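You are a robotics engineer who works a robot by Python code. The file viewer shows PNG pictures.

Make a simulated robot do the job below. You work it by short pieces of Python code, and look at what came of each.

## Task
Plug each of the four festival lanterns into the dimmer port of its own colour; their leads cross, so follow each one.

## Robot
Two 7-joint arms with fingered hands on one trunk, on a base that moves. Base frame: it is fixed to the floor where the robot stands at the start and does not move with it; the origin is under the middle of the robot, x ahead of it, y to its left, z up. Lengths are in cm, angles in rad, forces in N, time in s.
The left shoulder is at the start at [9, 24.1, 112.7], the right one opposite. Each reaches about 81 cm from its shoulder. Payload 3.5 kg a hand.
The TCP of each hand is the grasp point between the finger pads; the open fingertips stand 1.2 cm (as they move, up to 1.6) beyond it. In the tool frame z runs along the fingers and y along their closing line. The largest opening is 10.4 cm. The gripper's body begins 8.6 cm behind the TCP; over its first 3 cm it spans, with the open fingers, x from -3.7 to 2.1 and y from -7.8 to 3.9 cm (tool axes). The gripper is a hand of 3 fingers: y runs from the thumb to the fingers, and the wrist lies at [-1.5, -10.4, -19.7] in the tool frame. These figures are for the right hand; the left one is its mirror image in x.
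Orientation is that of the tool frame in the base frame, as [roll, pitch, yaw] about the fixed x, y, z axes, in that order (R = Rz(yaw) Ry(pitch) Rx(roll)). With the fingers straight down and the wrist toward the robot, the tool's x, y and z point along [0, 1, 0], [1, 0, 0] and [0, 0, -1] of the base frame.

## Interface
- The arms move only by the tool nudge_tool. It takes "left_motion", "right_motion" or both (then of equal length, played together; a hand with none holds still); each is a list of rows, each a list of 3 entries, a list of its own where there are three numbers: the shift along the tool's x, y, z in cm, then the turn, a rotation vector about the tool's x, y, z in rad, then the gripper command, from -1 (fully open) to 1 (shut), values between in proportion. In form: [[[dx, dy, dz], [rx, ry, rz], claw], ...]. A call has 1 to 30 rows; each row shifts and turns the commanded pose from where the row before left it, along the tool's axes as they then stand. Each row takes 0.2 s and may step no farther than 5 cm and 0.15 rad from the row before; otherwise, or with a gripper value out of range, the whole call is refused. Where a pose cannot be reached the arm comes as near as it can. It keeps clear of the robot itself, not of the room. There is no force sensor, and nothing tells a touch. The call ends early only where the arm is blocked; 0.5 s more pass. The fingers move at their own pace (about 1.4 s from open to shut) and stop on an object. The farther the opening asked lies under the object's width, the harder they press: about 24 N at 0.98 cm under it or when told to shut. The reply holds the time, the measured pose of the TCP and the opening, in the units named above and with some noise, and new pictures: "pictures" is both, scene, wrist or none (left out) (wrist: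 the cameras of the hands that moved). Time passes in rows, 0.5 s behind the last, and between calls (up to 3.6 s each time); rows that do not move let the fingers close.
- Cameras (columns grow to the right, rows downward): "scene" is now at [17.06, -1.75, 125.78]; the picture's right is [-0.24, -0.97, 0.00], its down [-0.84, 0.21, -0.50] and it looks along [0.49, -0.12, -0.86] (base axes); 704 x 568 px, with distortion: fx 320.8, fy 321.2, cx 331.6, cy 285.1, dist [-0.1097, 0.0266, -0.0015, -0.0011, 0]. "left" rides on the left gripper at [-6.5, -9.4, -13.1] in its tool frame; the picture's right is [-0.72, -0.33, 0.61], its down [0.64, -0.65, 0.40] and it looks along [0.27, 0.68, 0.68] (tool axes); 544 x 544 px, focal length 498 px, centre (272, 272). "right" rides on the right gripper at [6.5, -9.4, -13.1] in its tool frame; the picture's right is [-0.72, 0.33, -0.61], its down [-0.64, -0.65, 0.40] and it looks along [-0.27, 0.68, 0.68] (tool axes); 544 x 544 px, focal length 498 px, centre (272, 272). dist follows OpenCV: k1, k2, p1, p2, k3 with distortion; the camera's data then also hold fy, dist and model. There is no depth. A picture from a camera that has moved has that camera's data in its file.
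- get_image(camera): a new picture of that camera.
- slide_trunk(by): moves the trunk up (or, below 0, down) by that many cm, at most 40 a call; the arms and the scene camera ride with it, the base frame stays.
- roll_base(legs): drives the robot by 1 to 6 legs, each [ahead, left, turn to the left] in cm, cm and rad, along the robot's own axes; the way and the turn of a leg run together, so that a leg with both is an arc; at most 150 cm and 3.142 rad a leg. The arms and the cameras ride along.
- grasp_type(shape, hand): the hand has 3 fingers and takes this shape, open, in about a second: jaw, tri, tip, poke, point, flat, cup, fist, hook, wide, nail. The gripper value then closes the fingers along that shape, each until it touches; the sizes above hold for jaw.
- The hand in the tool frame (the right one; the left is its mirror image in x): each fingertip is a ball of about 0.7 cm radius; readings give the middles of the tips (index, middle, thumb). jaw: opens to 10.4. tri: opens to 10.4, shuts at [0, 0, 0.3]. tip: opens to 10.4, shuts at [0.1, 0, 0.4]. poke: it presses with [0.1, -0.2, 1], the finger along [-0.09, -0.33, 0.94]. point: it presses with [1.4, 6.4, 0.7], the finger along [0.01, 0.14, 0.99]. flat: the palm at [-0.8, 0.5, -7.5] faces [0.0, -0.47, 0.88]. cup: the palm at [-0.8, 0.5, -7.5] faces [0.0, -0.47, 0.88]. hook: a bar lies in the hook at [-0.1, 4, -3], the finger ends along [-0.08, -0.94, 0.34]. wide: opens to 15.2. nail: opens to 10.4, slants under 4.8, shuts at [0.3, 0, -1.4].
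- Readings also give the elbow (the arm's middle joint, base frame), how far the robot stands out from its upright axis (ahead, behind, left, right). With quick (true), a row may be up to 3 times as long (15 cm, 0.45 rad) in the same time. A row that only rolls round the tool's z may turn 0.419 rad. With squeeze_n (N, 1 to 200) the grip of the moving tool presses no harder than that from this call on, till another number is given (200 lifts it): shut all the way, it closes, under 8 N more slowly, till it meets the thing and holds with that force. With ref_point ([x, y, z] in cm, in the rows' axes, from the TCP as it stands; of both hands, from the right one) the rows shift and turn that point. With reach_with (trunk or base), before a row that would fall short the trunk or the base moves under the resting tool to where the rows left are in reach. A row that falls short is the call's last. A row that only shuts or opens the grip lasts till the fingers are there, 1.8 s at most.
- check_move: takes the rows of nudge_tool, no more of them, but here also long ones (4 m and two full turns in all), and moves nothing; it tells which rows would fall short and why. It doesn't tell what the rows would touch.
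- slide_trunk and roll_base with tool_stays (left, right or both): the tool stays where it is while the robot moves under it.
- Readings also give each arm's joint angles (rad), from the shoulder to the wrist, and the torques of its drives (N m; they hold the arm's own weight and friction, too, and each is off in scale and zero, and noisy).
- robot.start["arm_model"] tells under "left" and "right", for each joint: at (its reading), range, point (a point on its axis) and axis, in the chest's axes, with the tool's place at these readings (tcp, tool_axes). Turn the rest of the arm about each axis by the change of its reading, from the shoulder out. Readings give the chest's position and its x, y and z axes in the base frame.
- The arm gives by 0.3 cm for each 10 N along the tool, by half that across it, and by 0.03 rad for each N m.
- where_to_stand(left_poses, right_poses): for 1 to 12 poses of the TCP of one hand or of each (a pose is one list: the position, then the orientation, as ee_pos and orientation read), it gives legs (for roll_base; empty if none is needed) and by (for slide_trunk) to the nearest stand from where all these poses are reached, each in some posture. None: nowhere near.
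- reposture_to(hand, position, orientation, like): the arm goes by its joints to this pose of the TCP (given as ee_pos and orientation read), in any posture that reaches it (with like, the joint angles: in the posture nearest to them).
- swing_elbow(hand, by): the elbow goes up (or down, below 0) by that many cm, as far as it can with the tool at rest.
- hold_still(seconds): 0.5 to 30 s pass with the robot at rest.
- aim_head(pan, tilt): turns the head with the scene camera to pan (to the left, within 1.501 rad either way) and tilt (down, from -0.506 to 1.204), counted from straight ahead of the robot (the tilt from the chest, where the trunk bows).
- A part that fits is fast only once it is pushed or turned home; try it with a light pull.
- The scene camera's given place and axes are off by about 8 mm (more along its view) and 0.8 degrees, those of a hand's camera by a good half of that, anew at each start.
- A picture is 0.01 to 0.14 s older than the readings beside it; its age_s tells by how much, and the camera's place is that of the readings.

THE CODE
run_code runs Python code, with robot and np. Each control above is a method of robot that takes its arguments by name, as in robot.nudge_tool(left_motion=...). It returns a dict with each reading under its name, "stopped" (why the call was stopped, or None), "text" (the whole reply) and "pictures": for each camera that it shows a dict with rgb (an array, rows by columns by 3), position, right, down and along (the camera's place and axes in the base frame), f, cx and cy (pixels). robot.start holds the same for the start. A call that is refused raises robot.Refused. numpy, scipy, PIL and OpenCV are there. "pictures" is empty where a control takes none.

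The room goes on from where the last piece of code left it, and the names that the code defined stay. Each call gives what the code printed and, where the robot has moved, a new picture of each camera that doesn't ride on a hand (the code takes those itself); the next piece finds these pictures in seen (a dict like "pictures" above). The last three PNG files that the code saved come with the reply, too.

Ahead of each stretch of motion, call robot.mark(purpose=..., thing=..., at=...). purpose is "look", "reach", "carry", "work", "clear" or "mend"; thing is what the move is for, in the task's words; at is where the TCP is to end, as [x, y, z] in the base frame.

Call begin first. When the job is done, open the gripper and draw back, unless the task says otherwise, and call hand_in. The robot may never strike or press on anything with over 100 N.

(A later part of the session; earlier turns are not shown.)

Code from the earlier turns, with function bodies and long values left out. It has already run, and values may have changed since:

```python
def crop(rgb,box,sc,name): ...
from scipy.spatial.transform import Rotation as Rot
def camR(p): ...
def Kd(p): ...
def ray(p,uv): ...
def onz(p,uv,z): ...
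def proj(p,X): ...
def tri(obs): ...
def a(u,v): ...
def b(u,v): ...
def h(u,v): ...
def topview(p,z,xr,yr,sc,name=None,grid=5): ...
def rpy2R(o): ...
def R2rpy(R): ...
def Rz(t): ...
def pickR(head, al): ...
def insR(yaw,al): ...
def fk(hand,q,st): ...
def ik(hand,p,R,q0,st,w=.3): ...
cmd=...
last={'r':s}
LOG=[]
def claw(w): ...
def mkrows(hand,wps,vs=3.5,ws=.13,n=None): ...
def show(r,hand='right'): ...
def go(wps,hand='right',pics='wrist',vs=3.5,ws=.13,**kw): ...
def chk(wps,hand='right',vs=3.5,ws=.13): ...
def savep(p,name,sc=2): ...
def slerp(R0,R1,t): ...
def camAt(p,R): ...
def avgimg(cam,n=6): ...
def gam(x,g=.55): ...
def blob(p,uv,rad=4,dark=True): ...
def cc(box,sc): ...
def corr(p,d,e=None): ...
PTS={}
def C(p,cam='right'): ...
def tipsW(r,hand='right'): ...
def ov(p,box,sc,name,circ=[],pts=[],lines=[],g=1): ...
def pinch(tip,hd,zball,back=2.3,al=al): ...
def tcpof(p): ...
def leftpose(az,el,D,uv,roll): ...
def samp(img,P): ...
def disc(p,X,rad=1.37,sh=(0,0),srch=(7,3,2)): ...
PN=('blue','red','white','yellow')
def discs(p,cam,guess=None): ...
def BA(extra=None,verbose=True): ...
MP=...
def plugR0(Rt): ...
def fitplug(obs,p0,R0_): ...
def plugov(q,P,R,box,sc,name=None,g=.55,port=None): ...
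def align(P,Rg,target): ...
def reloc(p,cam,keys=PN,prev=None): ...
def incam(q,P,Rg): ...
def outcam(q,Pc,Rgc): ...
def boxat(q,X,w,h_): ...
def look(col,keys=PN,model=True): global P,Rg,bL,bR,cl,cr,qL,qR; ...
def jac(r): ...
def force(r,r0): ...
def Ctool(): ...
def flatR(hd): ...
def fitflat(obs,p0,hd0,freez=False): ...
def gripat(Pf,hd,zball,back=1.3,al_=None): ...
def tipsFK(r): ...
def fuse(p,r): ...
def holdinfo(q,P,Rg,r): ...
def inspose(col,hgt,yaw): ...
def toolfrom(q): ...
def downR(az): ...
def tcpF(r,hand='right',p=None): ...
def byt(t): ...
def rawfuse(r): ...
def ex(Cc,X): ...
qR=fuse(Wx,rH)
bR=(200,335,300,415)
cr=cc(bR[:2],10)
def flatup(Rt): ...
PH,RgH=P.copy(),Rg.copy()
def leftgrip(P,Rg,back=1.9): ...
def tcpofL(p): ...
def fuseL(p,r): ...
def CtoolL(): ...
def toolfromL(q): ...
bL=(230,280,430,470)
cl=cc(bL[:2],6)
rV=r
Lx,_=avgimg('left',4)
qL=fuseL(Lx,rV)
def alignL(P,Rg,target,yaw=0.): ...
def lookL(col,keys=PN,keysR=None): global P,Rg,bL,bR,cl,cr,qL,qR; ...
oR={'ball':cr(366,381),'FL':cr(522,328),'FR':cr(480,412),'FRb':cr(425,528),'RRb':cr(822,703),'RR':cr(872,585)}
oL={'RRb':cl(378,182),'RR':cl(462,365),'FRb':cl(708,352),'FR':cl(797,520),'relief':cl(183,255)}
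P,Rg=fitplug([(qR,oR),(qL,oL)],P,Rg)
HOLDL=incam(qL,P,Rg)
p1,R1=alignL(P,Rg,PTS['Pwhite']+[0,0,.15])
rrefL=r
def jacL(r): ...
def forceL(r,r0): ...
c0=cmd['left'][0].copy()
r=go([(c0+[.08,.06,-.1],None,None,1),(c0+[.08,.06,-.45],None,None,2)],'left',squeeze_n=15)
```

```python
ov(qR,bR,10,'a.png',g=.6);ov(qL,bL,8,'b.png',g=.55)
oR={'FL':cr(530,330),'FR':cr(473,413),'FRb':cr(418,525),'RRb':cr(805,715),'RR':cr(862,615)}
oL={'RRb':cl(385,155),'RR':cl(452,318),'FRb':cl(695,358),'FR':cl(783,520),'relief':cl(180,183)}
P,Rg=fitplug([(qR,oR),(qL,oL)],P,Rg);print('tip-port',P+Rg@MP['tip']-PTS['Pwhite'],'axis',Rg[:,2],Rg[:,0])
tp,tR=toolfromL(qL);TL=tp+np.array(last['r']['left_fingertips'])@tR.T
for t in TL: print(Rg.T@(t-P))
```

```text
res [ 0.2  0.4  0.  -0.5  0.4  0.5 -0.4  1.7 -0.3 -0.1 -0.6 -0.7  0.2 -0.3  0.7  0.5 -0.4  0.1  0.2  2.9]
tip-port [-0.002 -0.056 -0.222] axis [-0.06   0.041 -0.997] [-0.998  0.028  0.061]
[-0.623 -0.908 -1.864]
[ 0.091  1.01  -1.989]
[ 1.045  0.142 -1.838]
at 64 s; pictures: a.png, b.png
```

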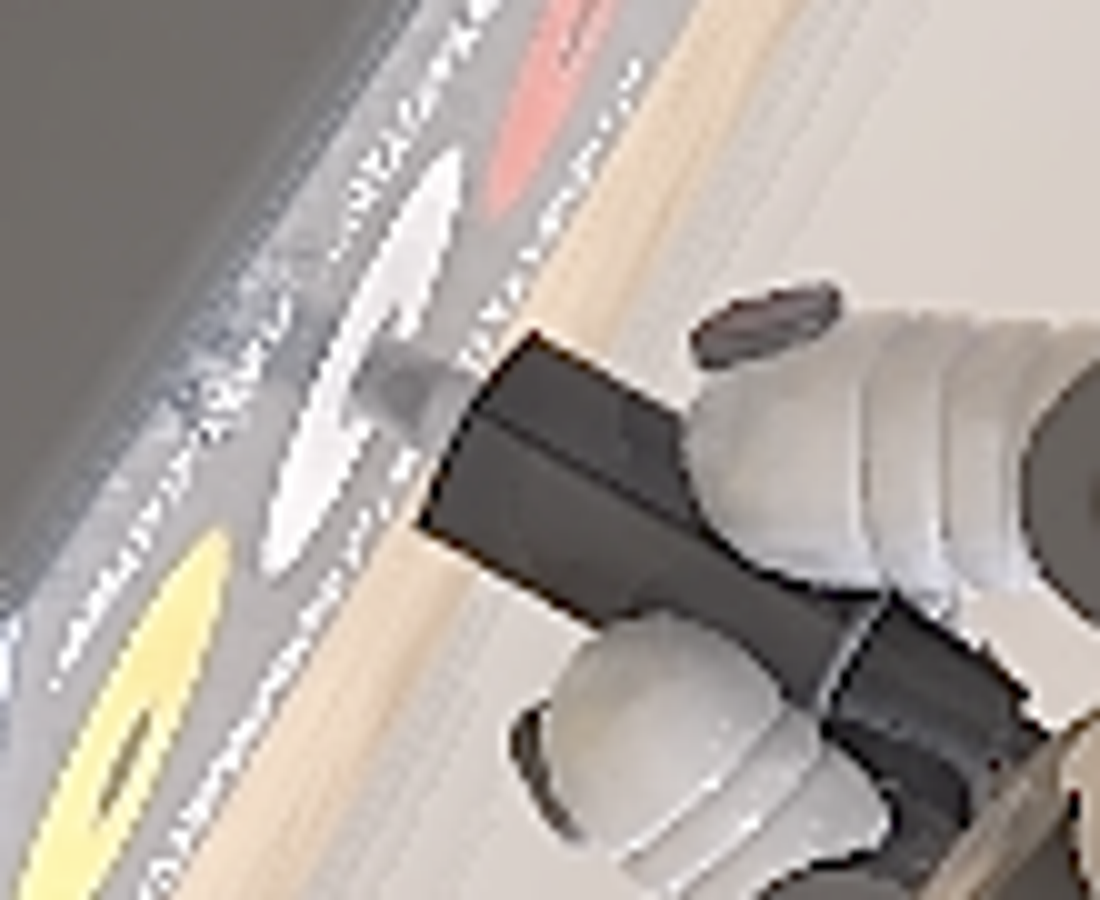

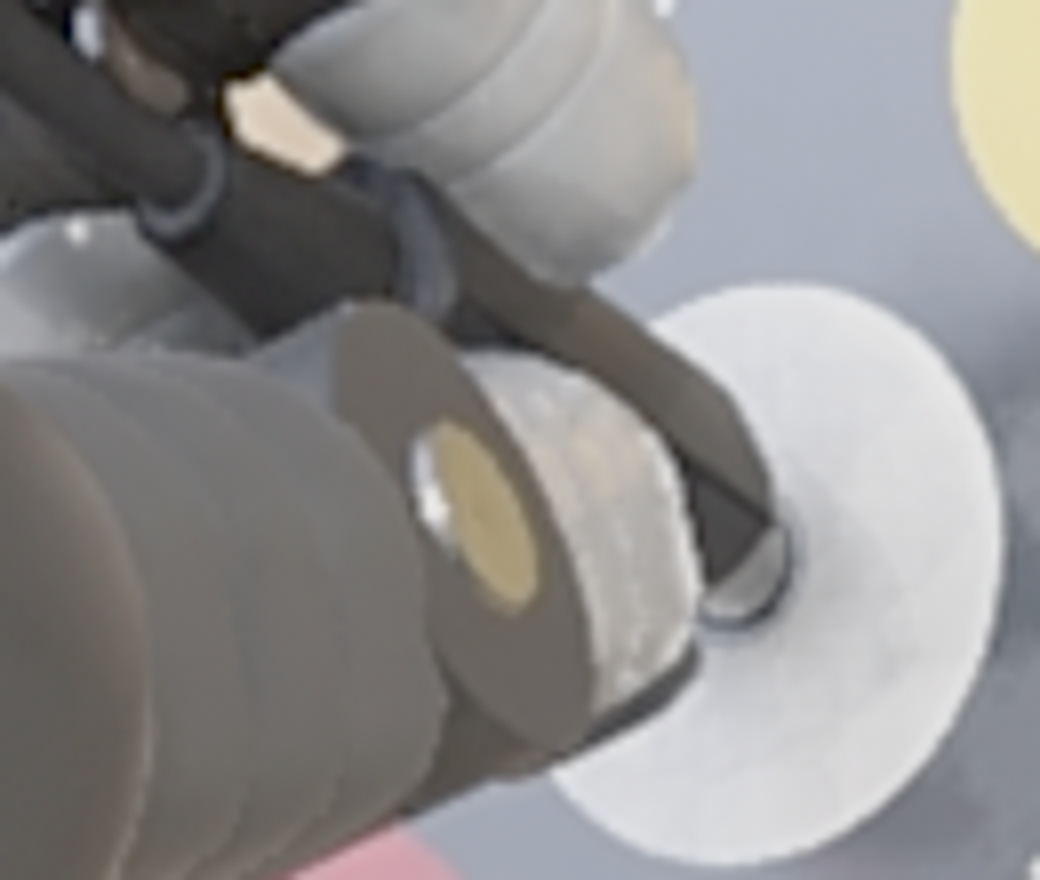

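```python
HOLDL=incam(qL,P,Rg)
c0=cmd['left'][0].copy()
r=go([(c0+[-.15,.15,-.05],None,None,1),(c0+[-.15,.15,-.3],None,None,1)],'left');print('F',forceL(r,rrefL))
lookL('white')
```

```text
t 64.3 stopped None pos [48.97 10.29 82.9 ] err [ 0.093 -0.133  0.423] rot err [-0.005 -0.003  0.001]
 w 0.0 tips [[-1.06, 0.88, 0.43], [0.96, 0.07, 0.11], [-0.04, -0.8, 0.28]] elbow [30.83, 38.99, 97.74] chest [7.02, -0.08, 113.08]
 q [1.138, 0.607, -1.255, 2.138, 0.45, -1.599, 1.272] tau [7.47, 2.45, 3.4, 1.91, -0.08, -0.41, -0.03]
F [ 2.202 -2.031  3.369]
right reloc [-0.001  0.006  0.031] {'blue': np.float64(0.72), 'red': np.float64(0.84), 'white': np.float64(0.93), 'yellow': np.float64(0.98)} [-0.1  0.2  0.  -0.1  0.  -0.1  0.   0. ]
left reloc [-0.019  0.211 -0.01 ] {'blue': np.float64(0.75), 'red': np.float64(0.77), 'white': np.float64(0.79), 'yellow': np.float64(0.98)} [ 0.1  0.1  0.1 -0.1 -0.1  0.1 -0.  -0.1]
tip-port [-0.161  0.039 -0.299] axis [-0.059  0.038 -0.998]
at 64 s; pictures: scene, a.png, b.png
```

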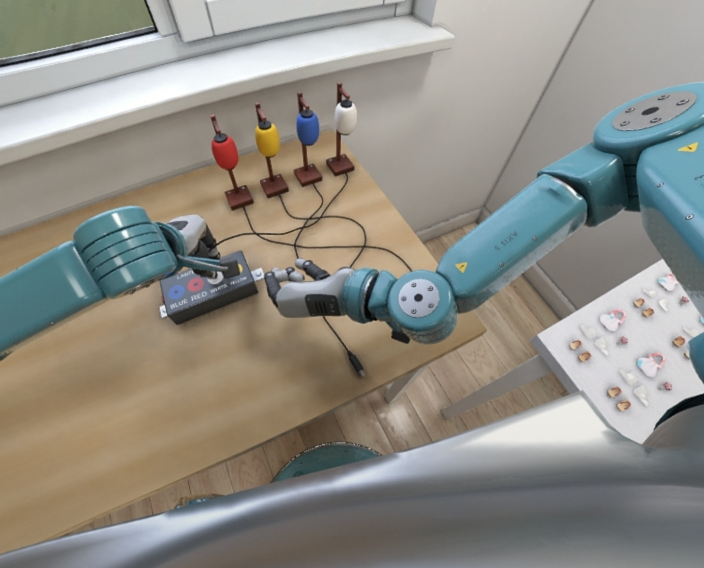

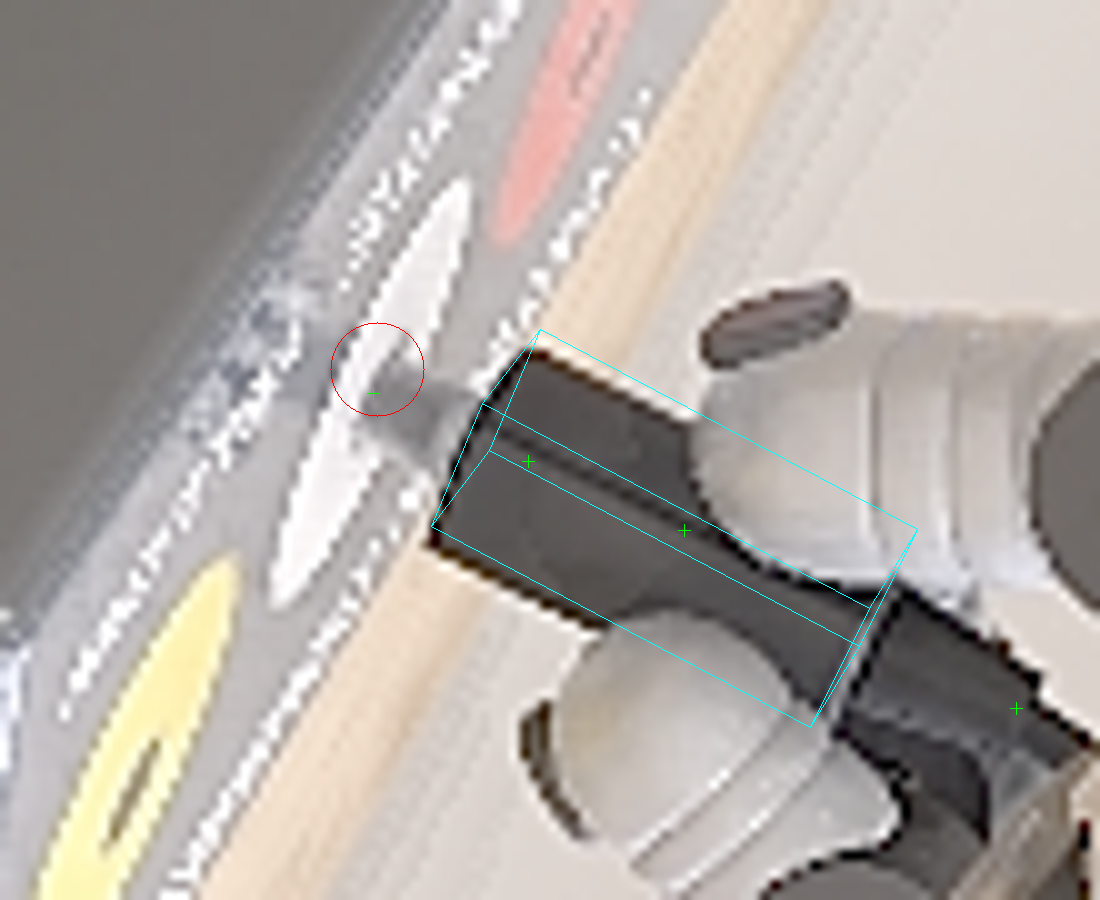

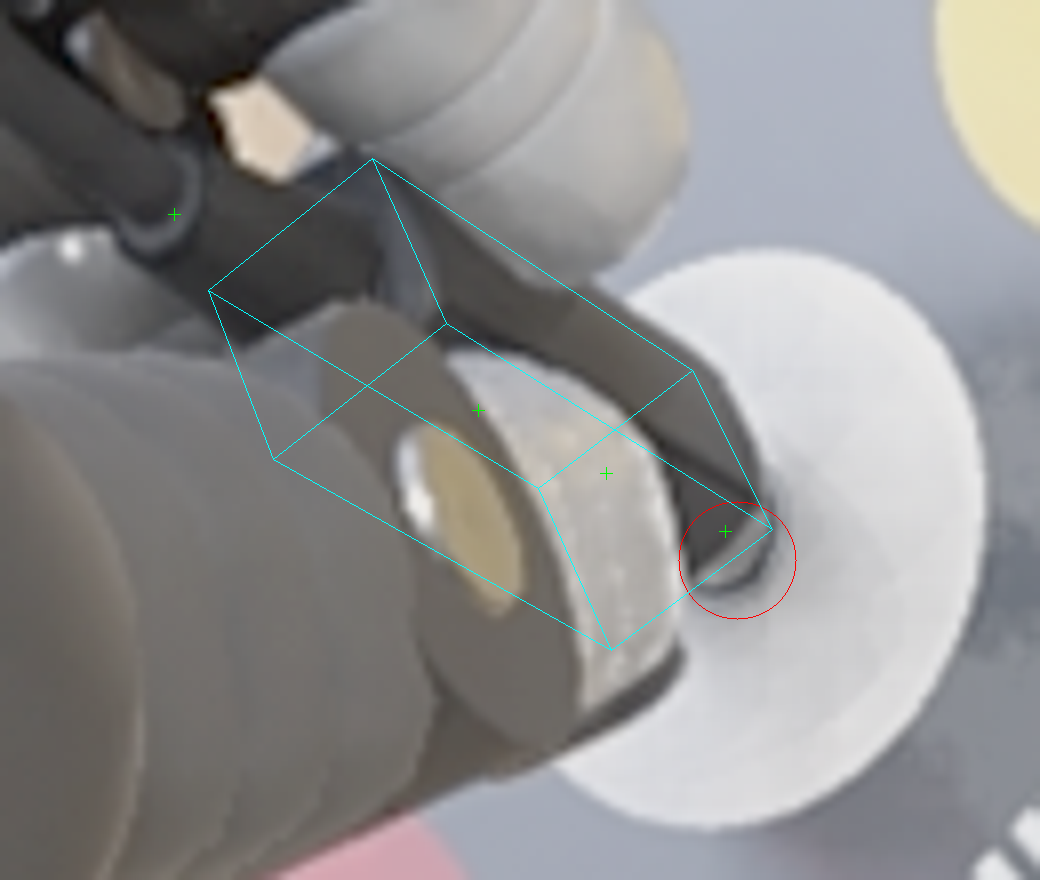

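```python
c0=cmd['left'][0].copy()
r=go([(c0+[.05,-.07,-.3],None,None,2)],'left');print('F',forceL(r,rrefL))
lookL('white')
```

```text
t 65.0 stopped None pos [48.99 10.28 82.67] err [ 0.063 -0.073  0.493] rot err [-0.009 -0.006  0.001]
 w 0.0 tips [[-1.06, 0.88, 0.43], [0.96, 0.07, 0.11], [-0.04, -0.8, 0.28]] elbow [31.03, 38.97, 97.72] chest [6.99, -0.07, 113.09]
 q [1.134, 0.604, -1.258, 2.129, 0.442, -1.593, 1.272] tau [6.21, 1.38, 2.19, 0.66, 0.25, -0.28, -0.01]
F [-1.303  1.358  9.605]
right reloc [-0.004  0.008  0.01 ] {'blue': np.float64(0.74), 'red': np.float64(0.84), 'white': np.float64(0.93), 'yellow': np.float64(0.98)} [-0.   0.   0.  -0.1 -0.1  0.1  0.  -0. ]
left reloc [ 0.047  0.    -0.05 ] {'blue': np.float64(0.69), 'red': np.float64(0.82), 'white': np.float64(0.74), 'yellow': np.float64(0.98)} [-0.1 -0.2  0.1  0.2  0.   0.1 -0.  -0.1]
tip-port [-0.055 -0.052 -0.522] axis [-0.056  0.037 -0.998]
at 65 s; pictures: scene, a.png, b.png
```

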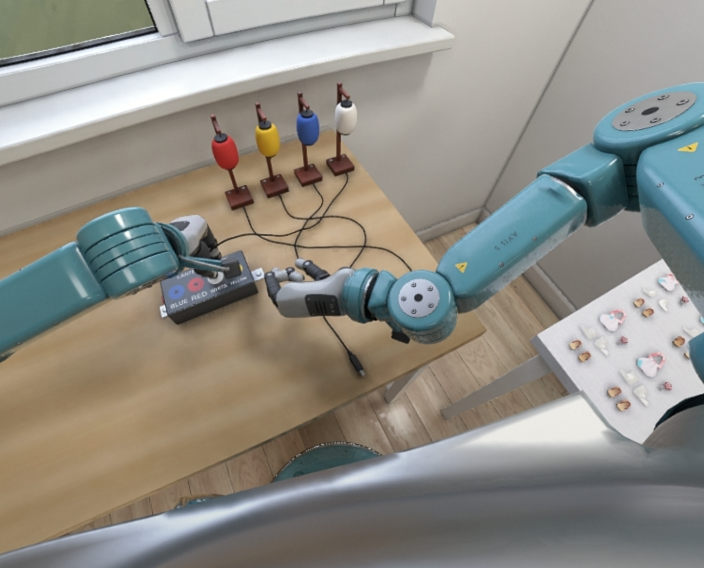

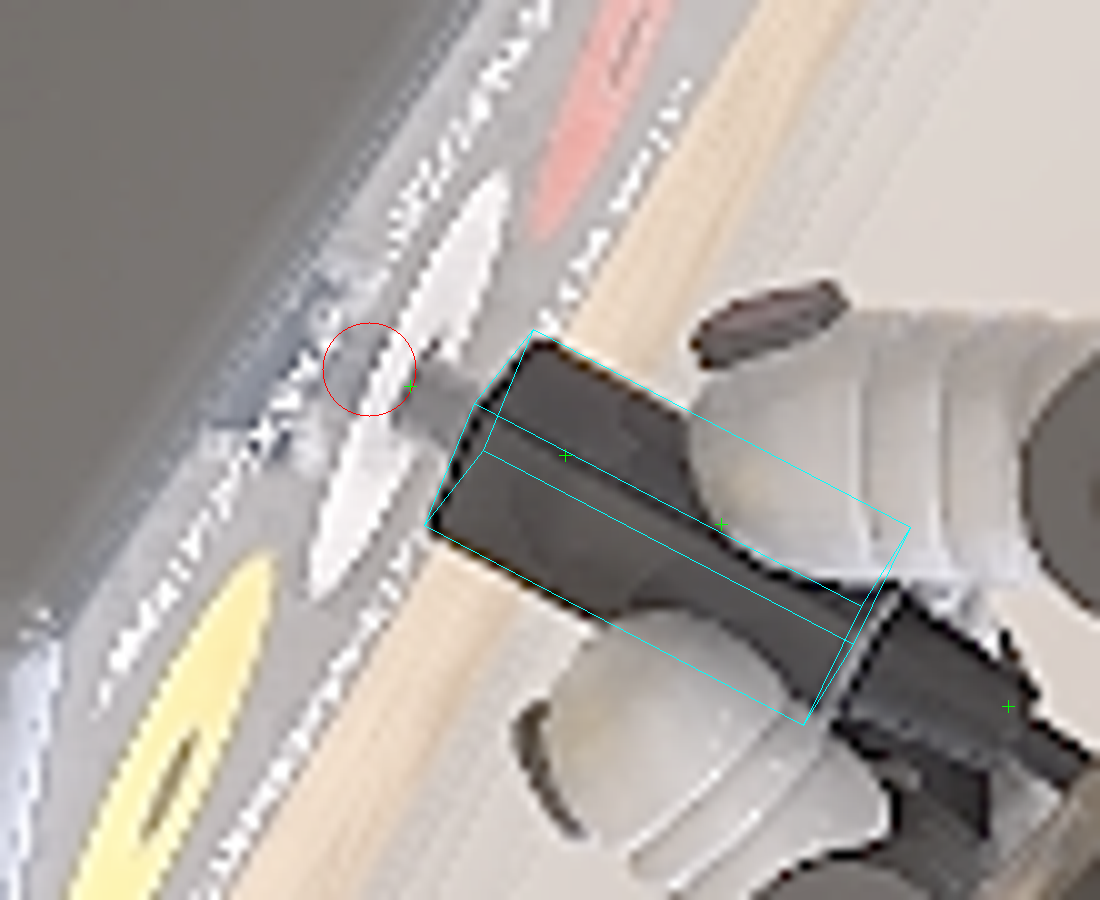

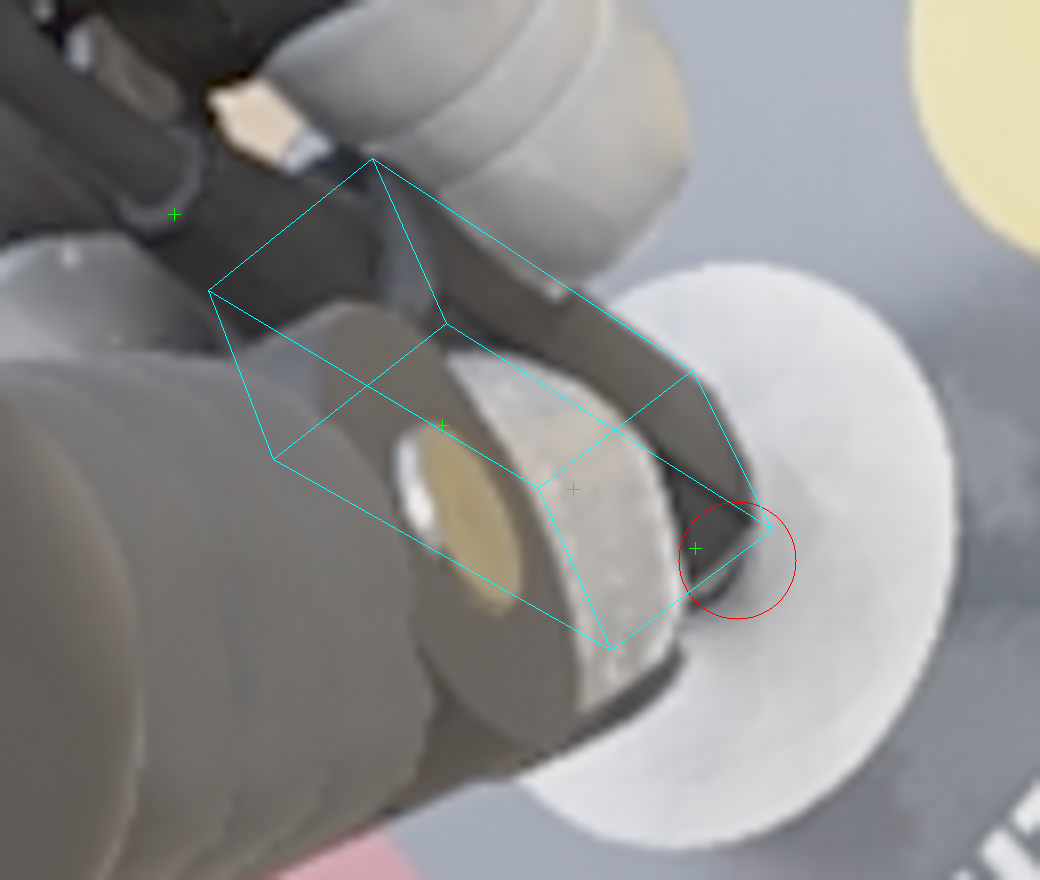

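```python
c0=cmd['left'][0].copy()
r=go([(c0+[-.03,.04,-.6],None,None,3)],'left');print('F',forceL(r,rrefL))
lookL('white')
```

```text
t 65.9 stopped None pos [48.92 10.37 82.48] err [ 0.023 -0.023  0.903] rot err [-0.01  -0.007  0.   ]
 w 0.0 tips [[-1.06, 0.88, 0.43], [0.86, 0.04, 0.11], [-0.04, -0.8, 0.28]] elbow [30.75, 38.97, 98.0] chest [6.78, -0.15, 113.15]
 q [1.129, 0.606, -1.258, 2.126, 0.435, -1.583, 1.271] tau [4.19, 1.9, 0.46, -0.52, 0.6, -0.42, -0.04]
F [-2.476  1.606 15.601]
right reloc [-0.082 -0.023  0.012] {'red': np.float64(0.64), 'white': np.float64(0.84), 'yellow': np.float64(0.77)} [ 3.8  1.9 -0.3 -0.4 -0.3 -0.2]
left reloc [ 0.011  0.011 -0.092] {'blue': np.float64(0.82), 'red': np.float64(0.72), 'white': np.float64(0.69), 'yellow': np.float64(0.98)} [ 0.1  0.1  0.1 -0.1 -0.3  0.1  0.1 -0.1]
tip-port [-0.014 -0.032 -0.696] axis [-0.053  0.035 -0.998]
at 66 s; pictures: scene, a.png, b.png
```

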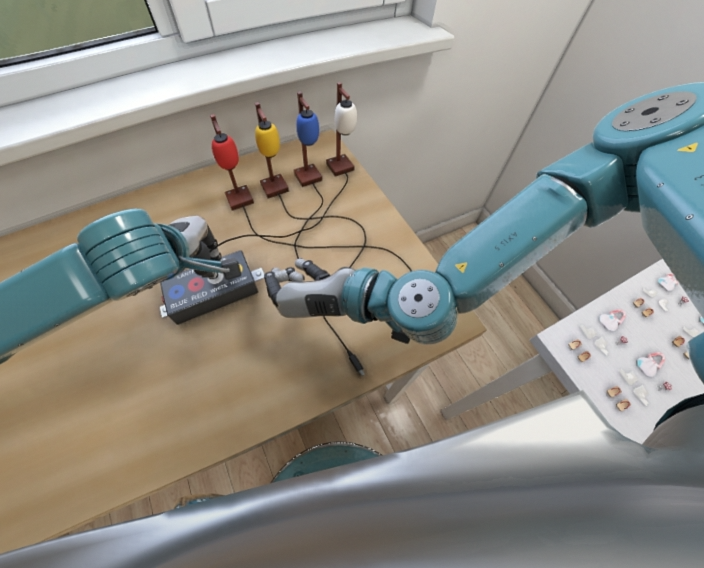

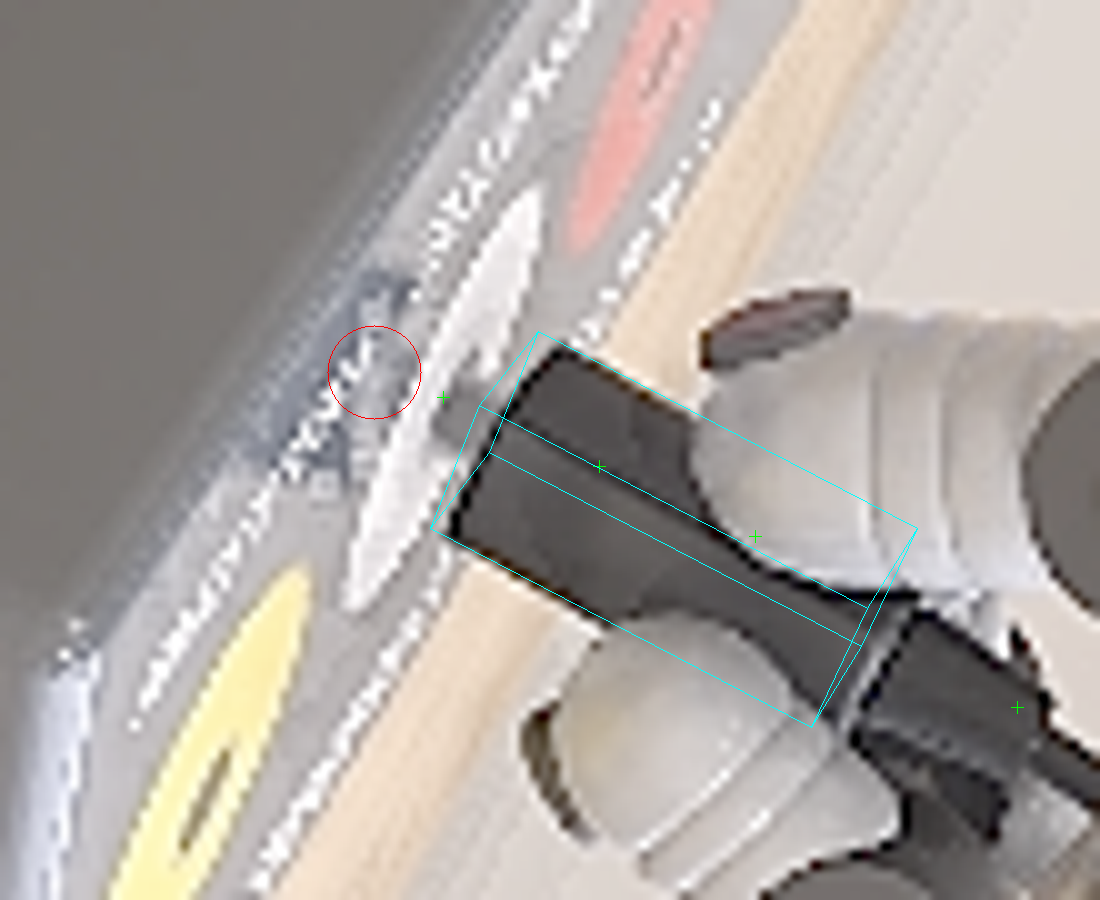

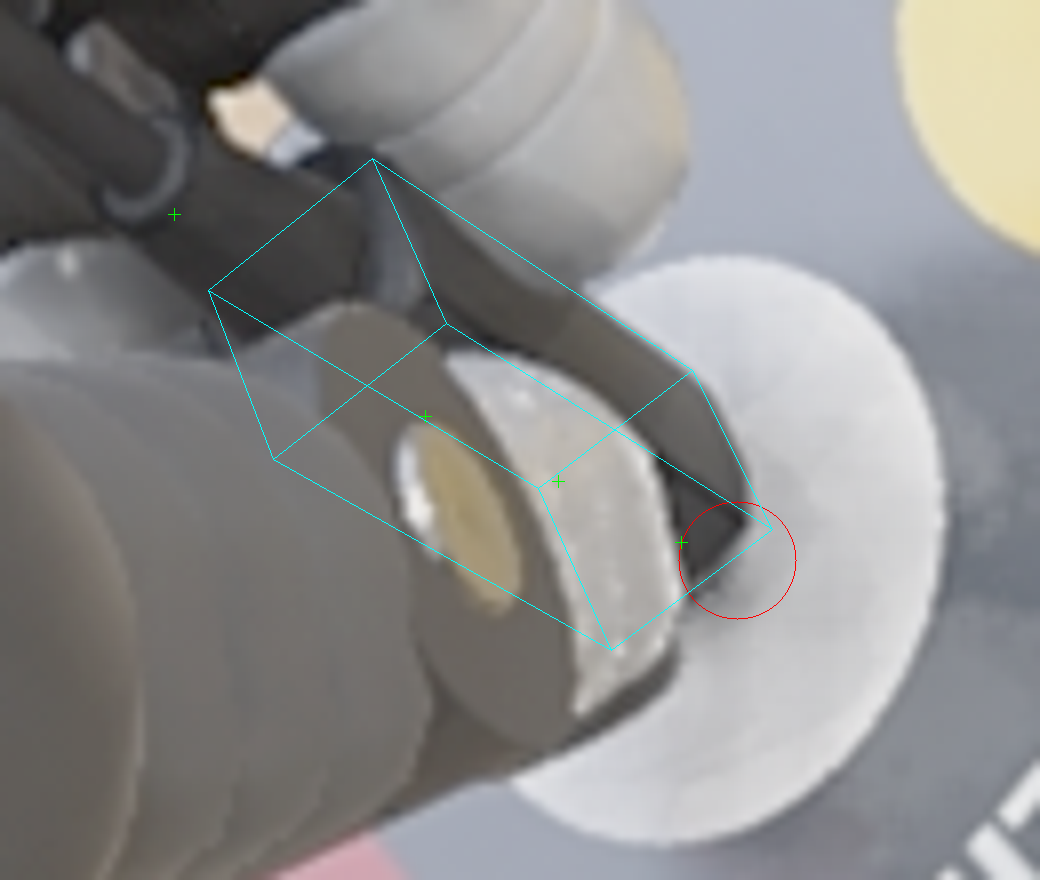

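```python
qR=reloc(avgimg('right')[0],'right',('white','yellow'))
plugov(qR,P,Rg,bR,10,None);ov(qR,bR,10,'a.png',g=.6,pts=[PTS['Pwhite']+[0,0,z] for z in (0,.5,1,2,3)])
oR={'FL':cr(560,346),'FR':cr(503,428),'FRb':cr(448,538),'RRb':cr(835,725),'RR':cr(890,615)}
oL={'RRb':cl(352,148),'RR':cl(420,318),'FRb':cl(672,355),'FR':cl(753,518),'relief':cl(145,165)}
P,Rg=fitplug([(qR,oR),(qL,oL)],P,Rg);print('front-port',P-PTS['Pwhite'],'tip-port',P+Rg@MP['tip']-PTS['Pwhite'],'axis',Rg[:,2],Rg[:,0])
```

```text
right reloc [-0.072 -0.012 -0.022] {'white': np.float64(0.89), 'yellow': np.float64(1.0)} [ 0.1 -0.  -0.1  0. ]
res [-0.1  0.1 -0.1 -1.   0.3  0.5 -0.2  1.6  0.   0.5 -0.2 -0.4 -0.1 -0.4  0.4  0.2 -0.3  0.2  0.3  4.7]
front-port [ 0.079 -0.058  0.427] tip-port [ 0.028 -0.026 -0.571] axis [-0.051  0.032 -0.998] [-0.997  0.054  0.052]
at 66 s; pictures: a.png
```

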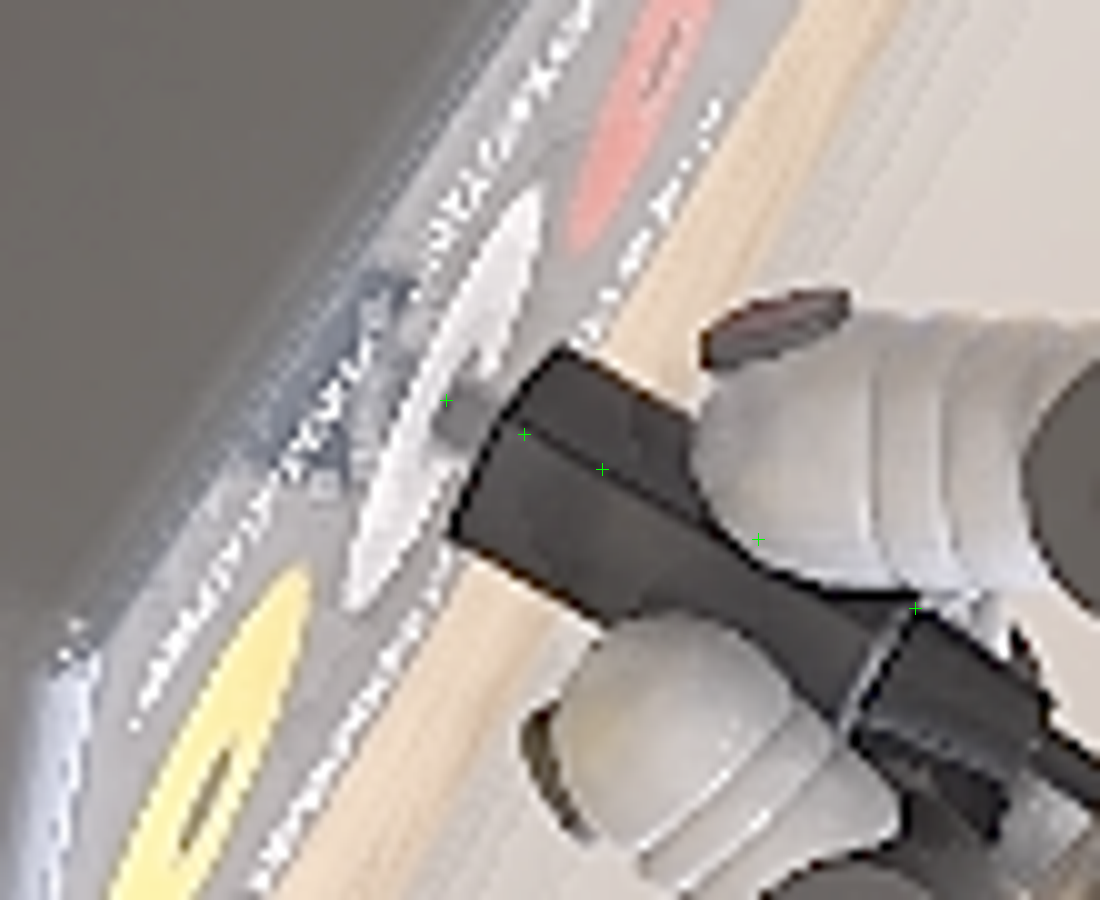

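```python
HOLDL=incam(qL,P,Rg)
c0=cmd['left'][0].copy()
r=go([(c0+[-.17,.11,-.15],None,None,2)],'left');print('F',forceL(r,rrefL))
lookL('white',keysR=('white','yellow'))
```

```text
t 66.5 stopped None pos [48.86 10.27 82.2 ] err [ 0.133 -0.233  0.773] rot err [-0.01  -0.005  0.   ]
 w 0.0 tips [[-1.06, 0.88, 0.43], [0.86, 0.04, 0.11], [-0.08, -0.74, 0.2]] elbow [30.36, 39.28, 97.68] chest [6.82, -0.17, 113.14]
 q [1.121, 0.611, -1.262, 2.129, 0.426, -1.578, 1.274] tau [4.58, 2.98, 0.86, -0.05, 0.55, -0.59, -0.11]
F [-0.147 -1.105 12.705]
right reloc [-0.077 -0.013 -0.026] {'white': np.float64(0.82), 'yellow': np.float64(0.98)} [ 0.1 -0.1 -0.1  0.1]
left reloc [ 0.021 -0.021 -0.006] {'blue': np.float64(0.75), 'red': np.float64(0.64), 'white': np.float64(0.69), 'yellow': np.float64(0.98)} [ 0.1  0.3  0.  -0.6 -0.3  0.1  0.1  0. ]
tip-port [-0.106  0.019 -0.928] axis [-0.051  0.031 -0.998]
at 67 s; pictures: scene, a.png, b.png
```

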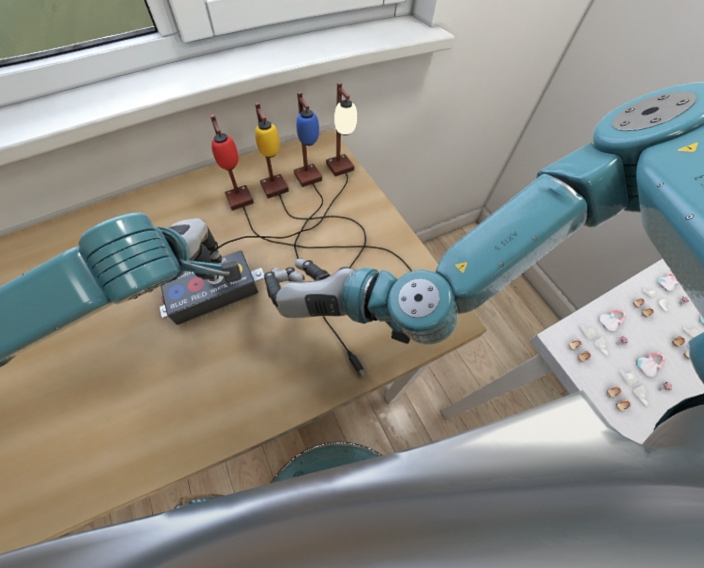

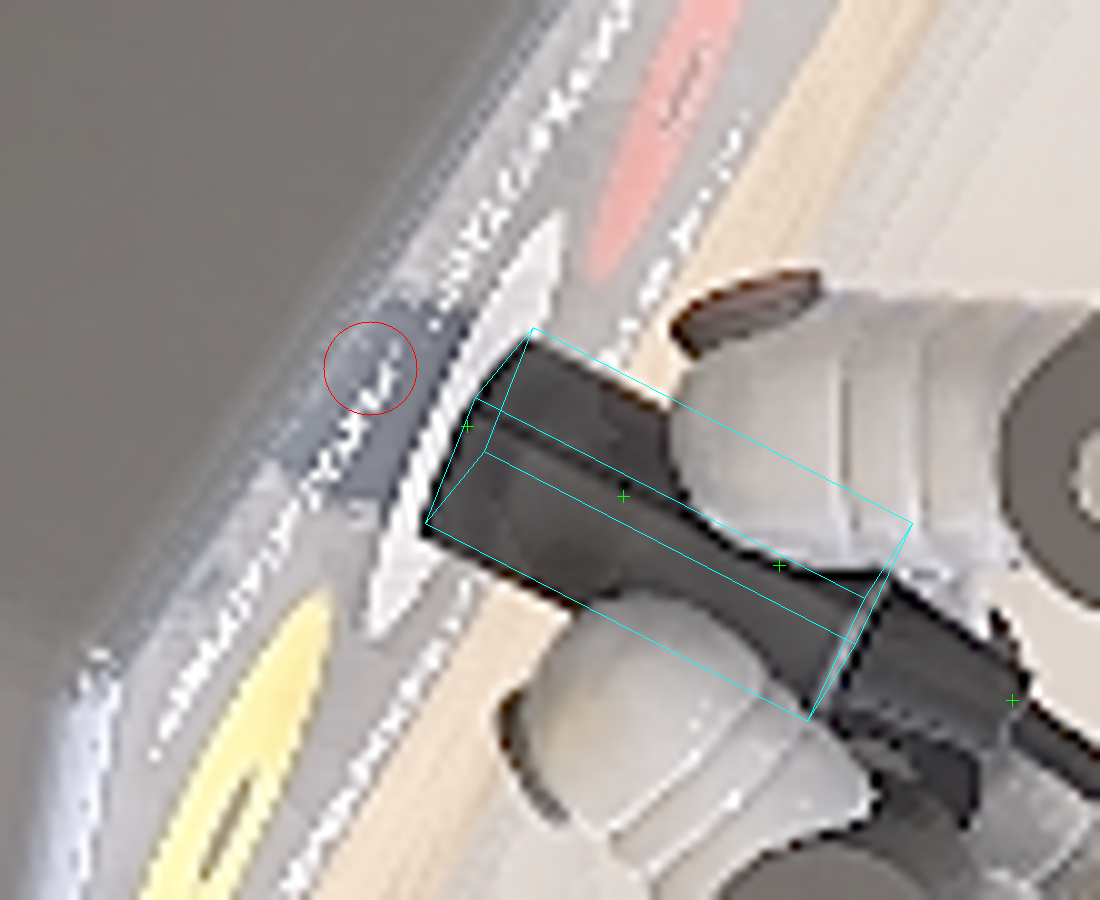

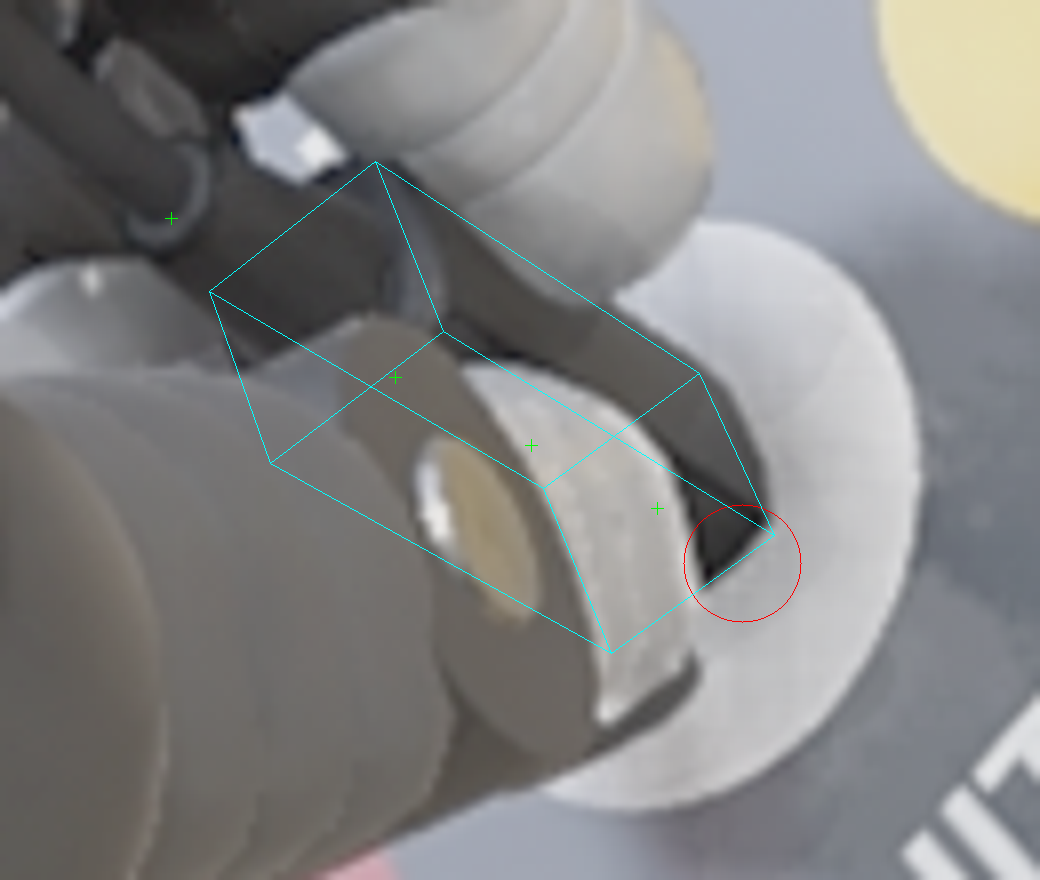

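```python
c0=cmd['left'][0].copy()
r=go([(c0+[-.03,0,-.3],None,None,2)],'left');print('F',forceL(r,rrefL))
lookL('white',keysR=('white','yellow'))
```

```text
t 67.1 stopped None pos [48.84 10.26 82.16] err [ 0.143 -0.243  1.033] rot err [-0.009 -0.009  0.001]
 w 0.0 tips [[-1.06, 0.88, 0.43], [0.86, 0.04, 0.11], [-0.08, -0.74, 0.2]] elbow [30.54, 39.05, 97.74] chest [6.8, -0.16, 113.15]
 q [1.117, 0.611, -1.264, 2.129, 0.419, -1.576, 1.276] tau [2.93, 2.7, -0.37, -0.64, 0.99, -0.48, -0.06]
F [-0.724  0.309 17.195]
right reloc [-0.076 -0.02  -0.011] {'white': np.float64(0.84), 'yellow': np.float64(1.0)} [ 0.   0.  -0.1 -0. ]
left reloc [-0.043  0.025 -0.027] {'blue': np.float64(0.79), 'red': np.float64(0.7), 'white': np.float64(0.57), 'yellow': np.float64(1.0)} [ 0.1  0.   0.2  0.1 -0.6 -0.1  0.1 -0.1]
tip-port [-0.141  0.009 -0.965] axis [-0.048  0.029 -0.998]
at 67 s; pictures: scene, a.png, b.png
```

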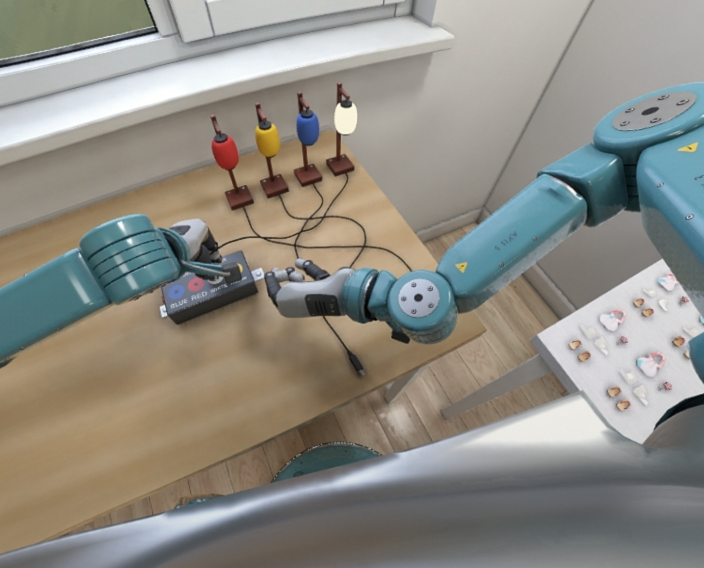

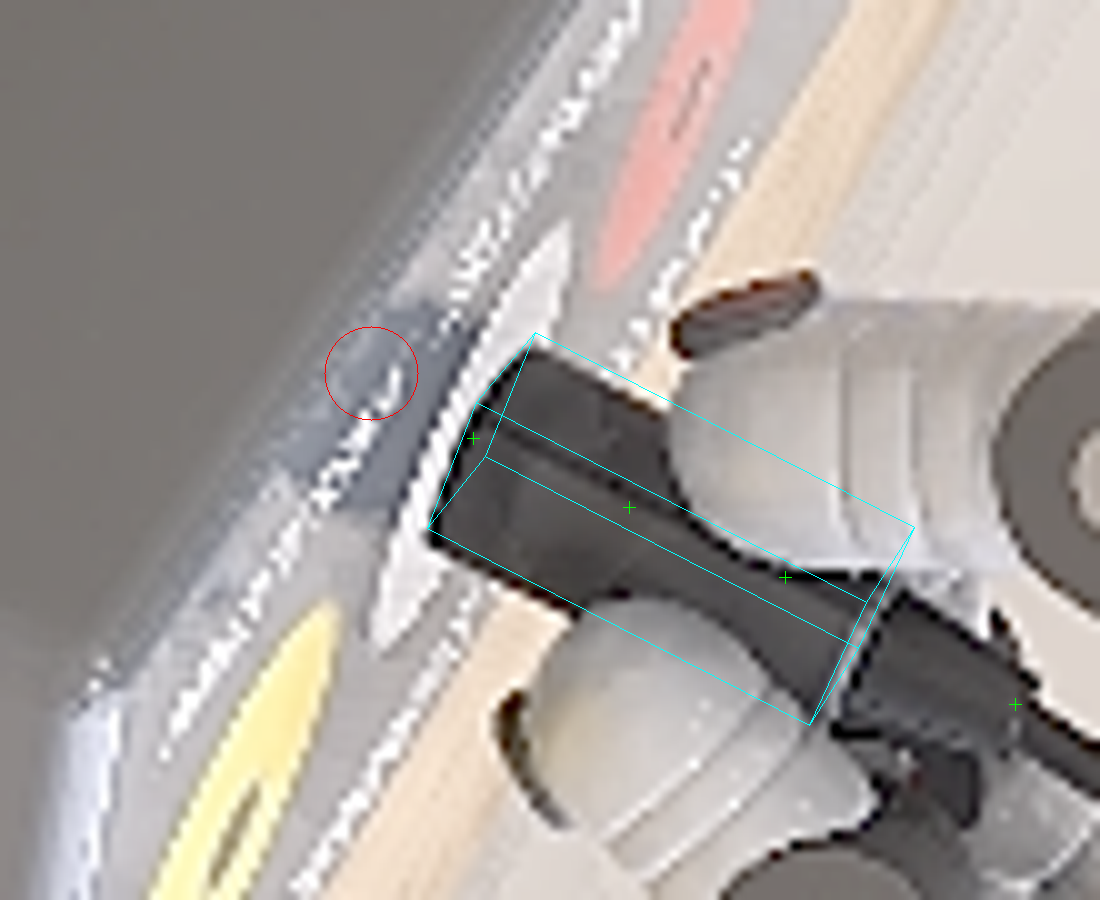

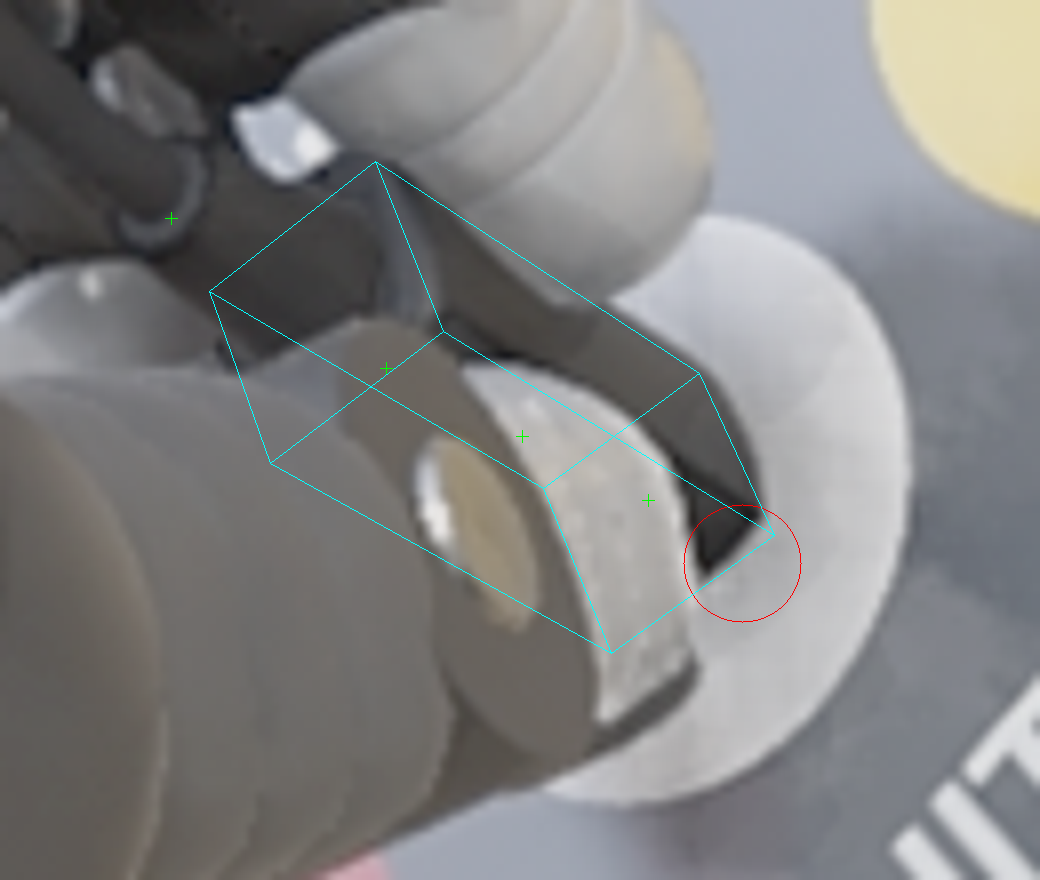

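```python
c0=cmd['left'][0].copy()
r=go([(c0+[.15,-.18,1.12],None,None,3)],'left');print('F',forceL(r,rrefL))
lookL('white',keysR=('white','yellow'))
```

```text
t 68.0 stopped None pos [48.79 10.26 82.29] err [-0.057 -0.063  0.043] rot err [-0.005  0.003  0.   ]
 w 0.0 tips [[-1.06, 0.88, 0.43], [0.86, 0.04, 0.11], [-0.08, -0.74, 0.2]] elbow [30.44, 39.27, 97.49] chest [7.0, 0.03, 113.13]
 q [1.124, 0.607, -1.257, 2.129, 0.438, -1.59, 1.271] tau [10.73, 1.32, 5.75, 1.75, -0.87, -0.28, -0.04]
F [-2.176 -0.226 -0.835]
right reloc [-0.039  0.067 -0.01 ] {'white': np.float64(0.84), 'yellow': np.float64(0.98)} [-0. -0. -0.  0.]
left reloc [-0.01  -0.007 -0.056] {'blue': np.float64(0.75), 'red': np.float64(0.74), 'white': np.float64(0.62), 'yellow': np.float64(0.98)} [ 0.1  0.1 -0.  -0.1 -0.2  0.   0.1 -0.1]
tip-port [-0.169  0.054 -0.861] axis [-0.062  0.035 -0.997]
at 68 s; pictures: scene, a.png, b.png
```

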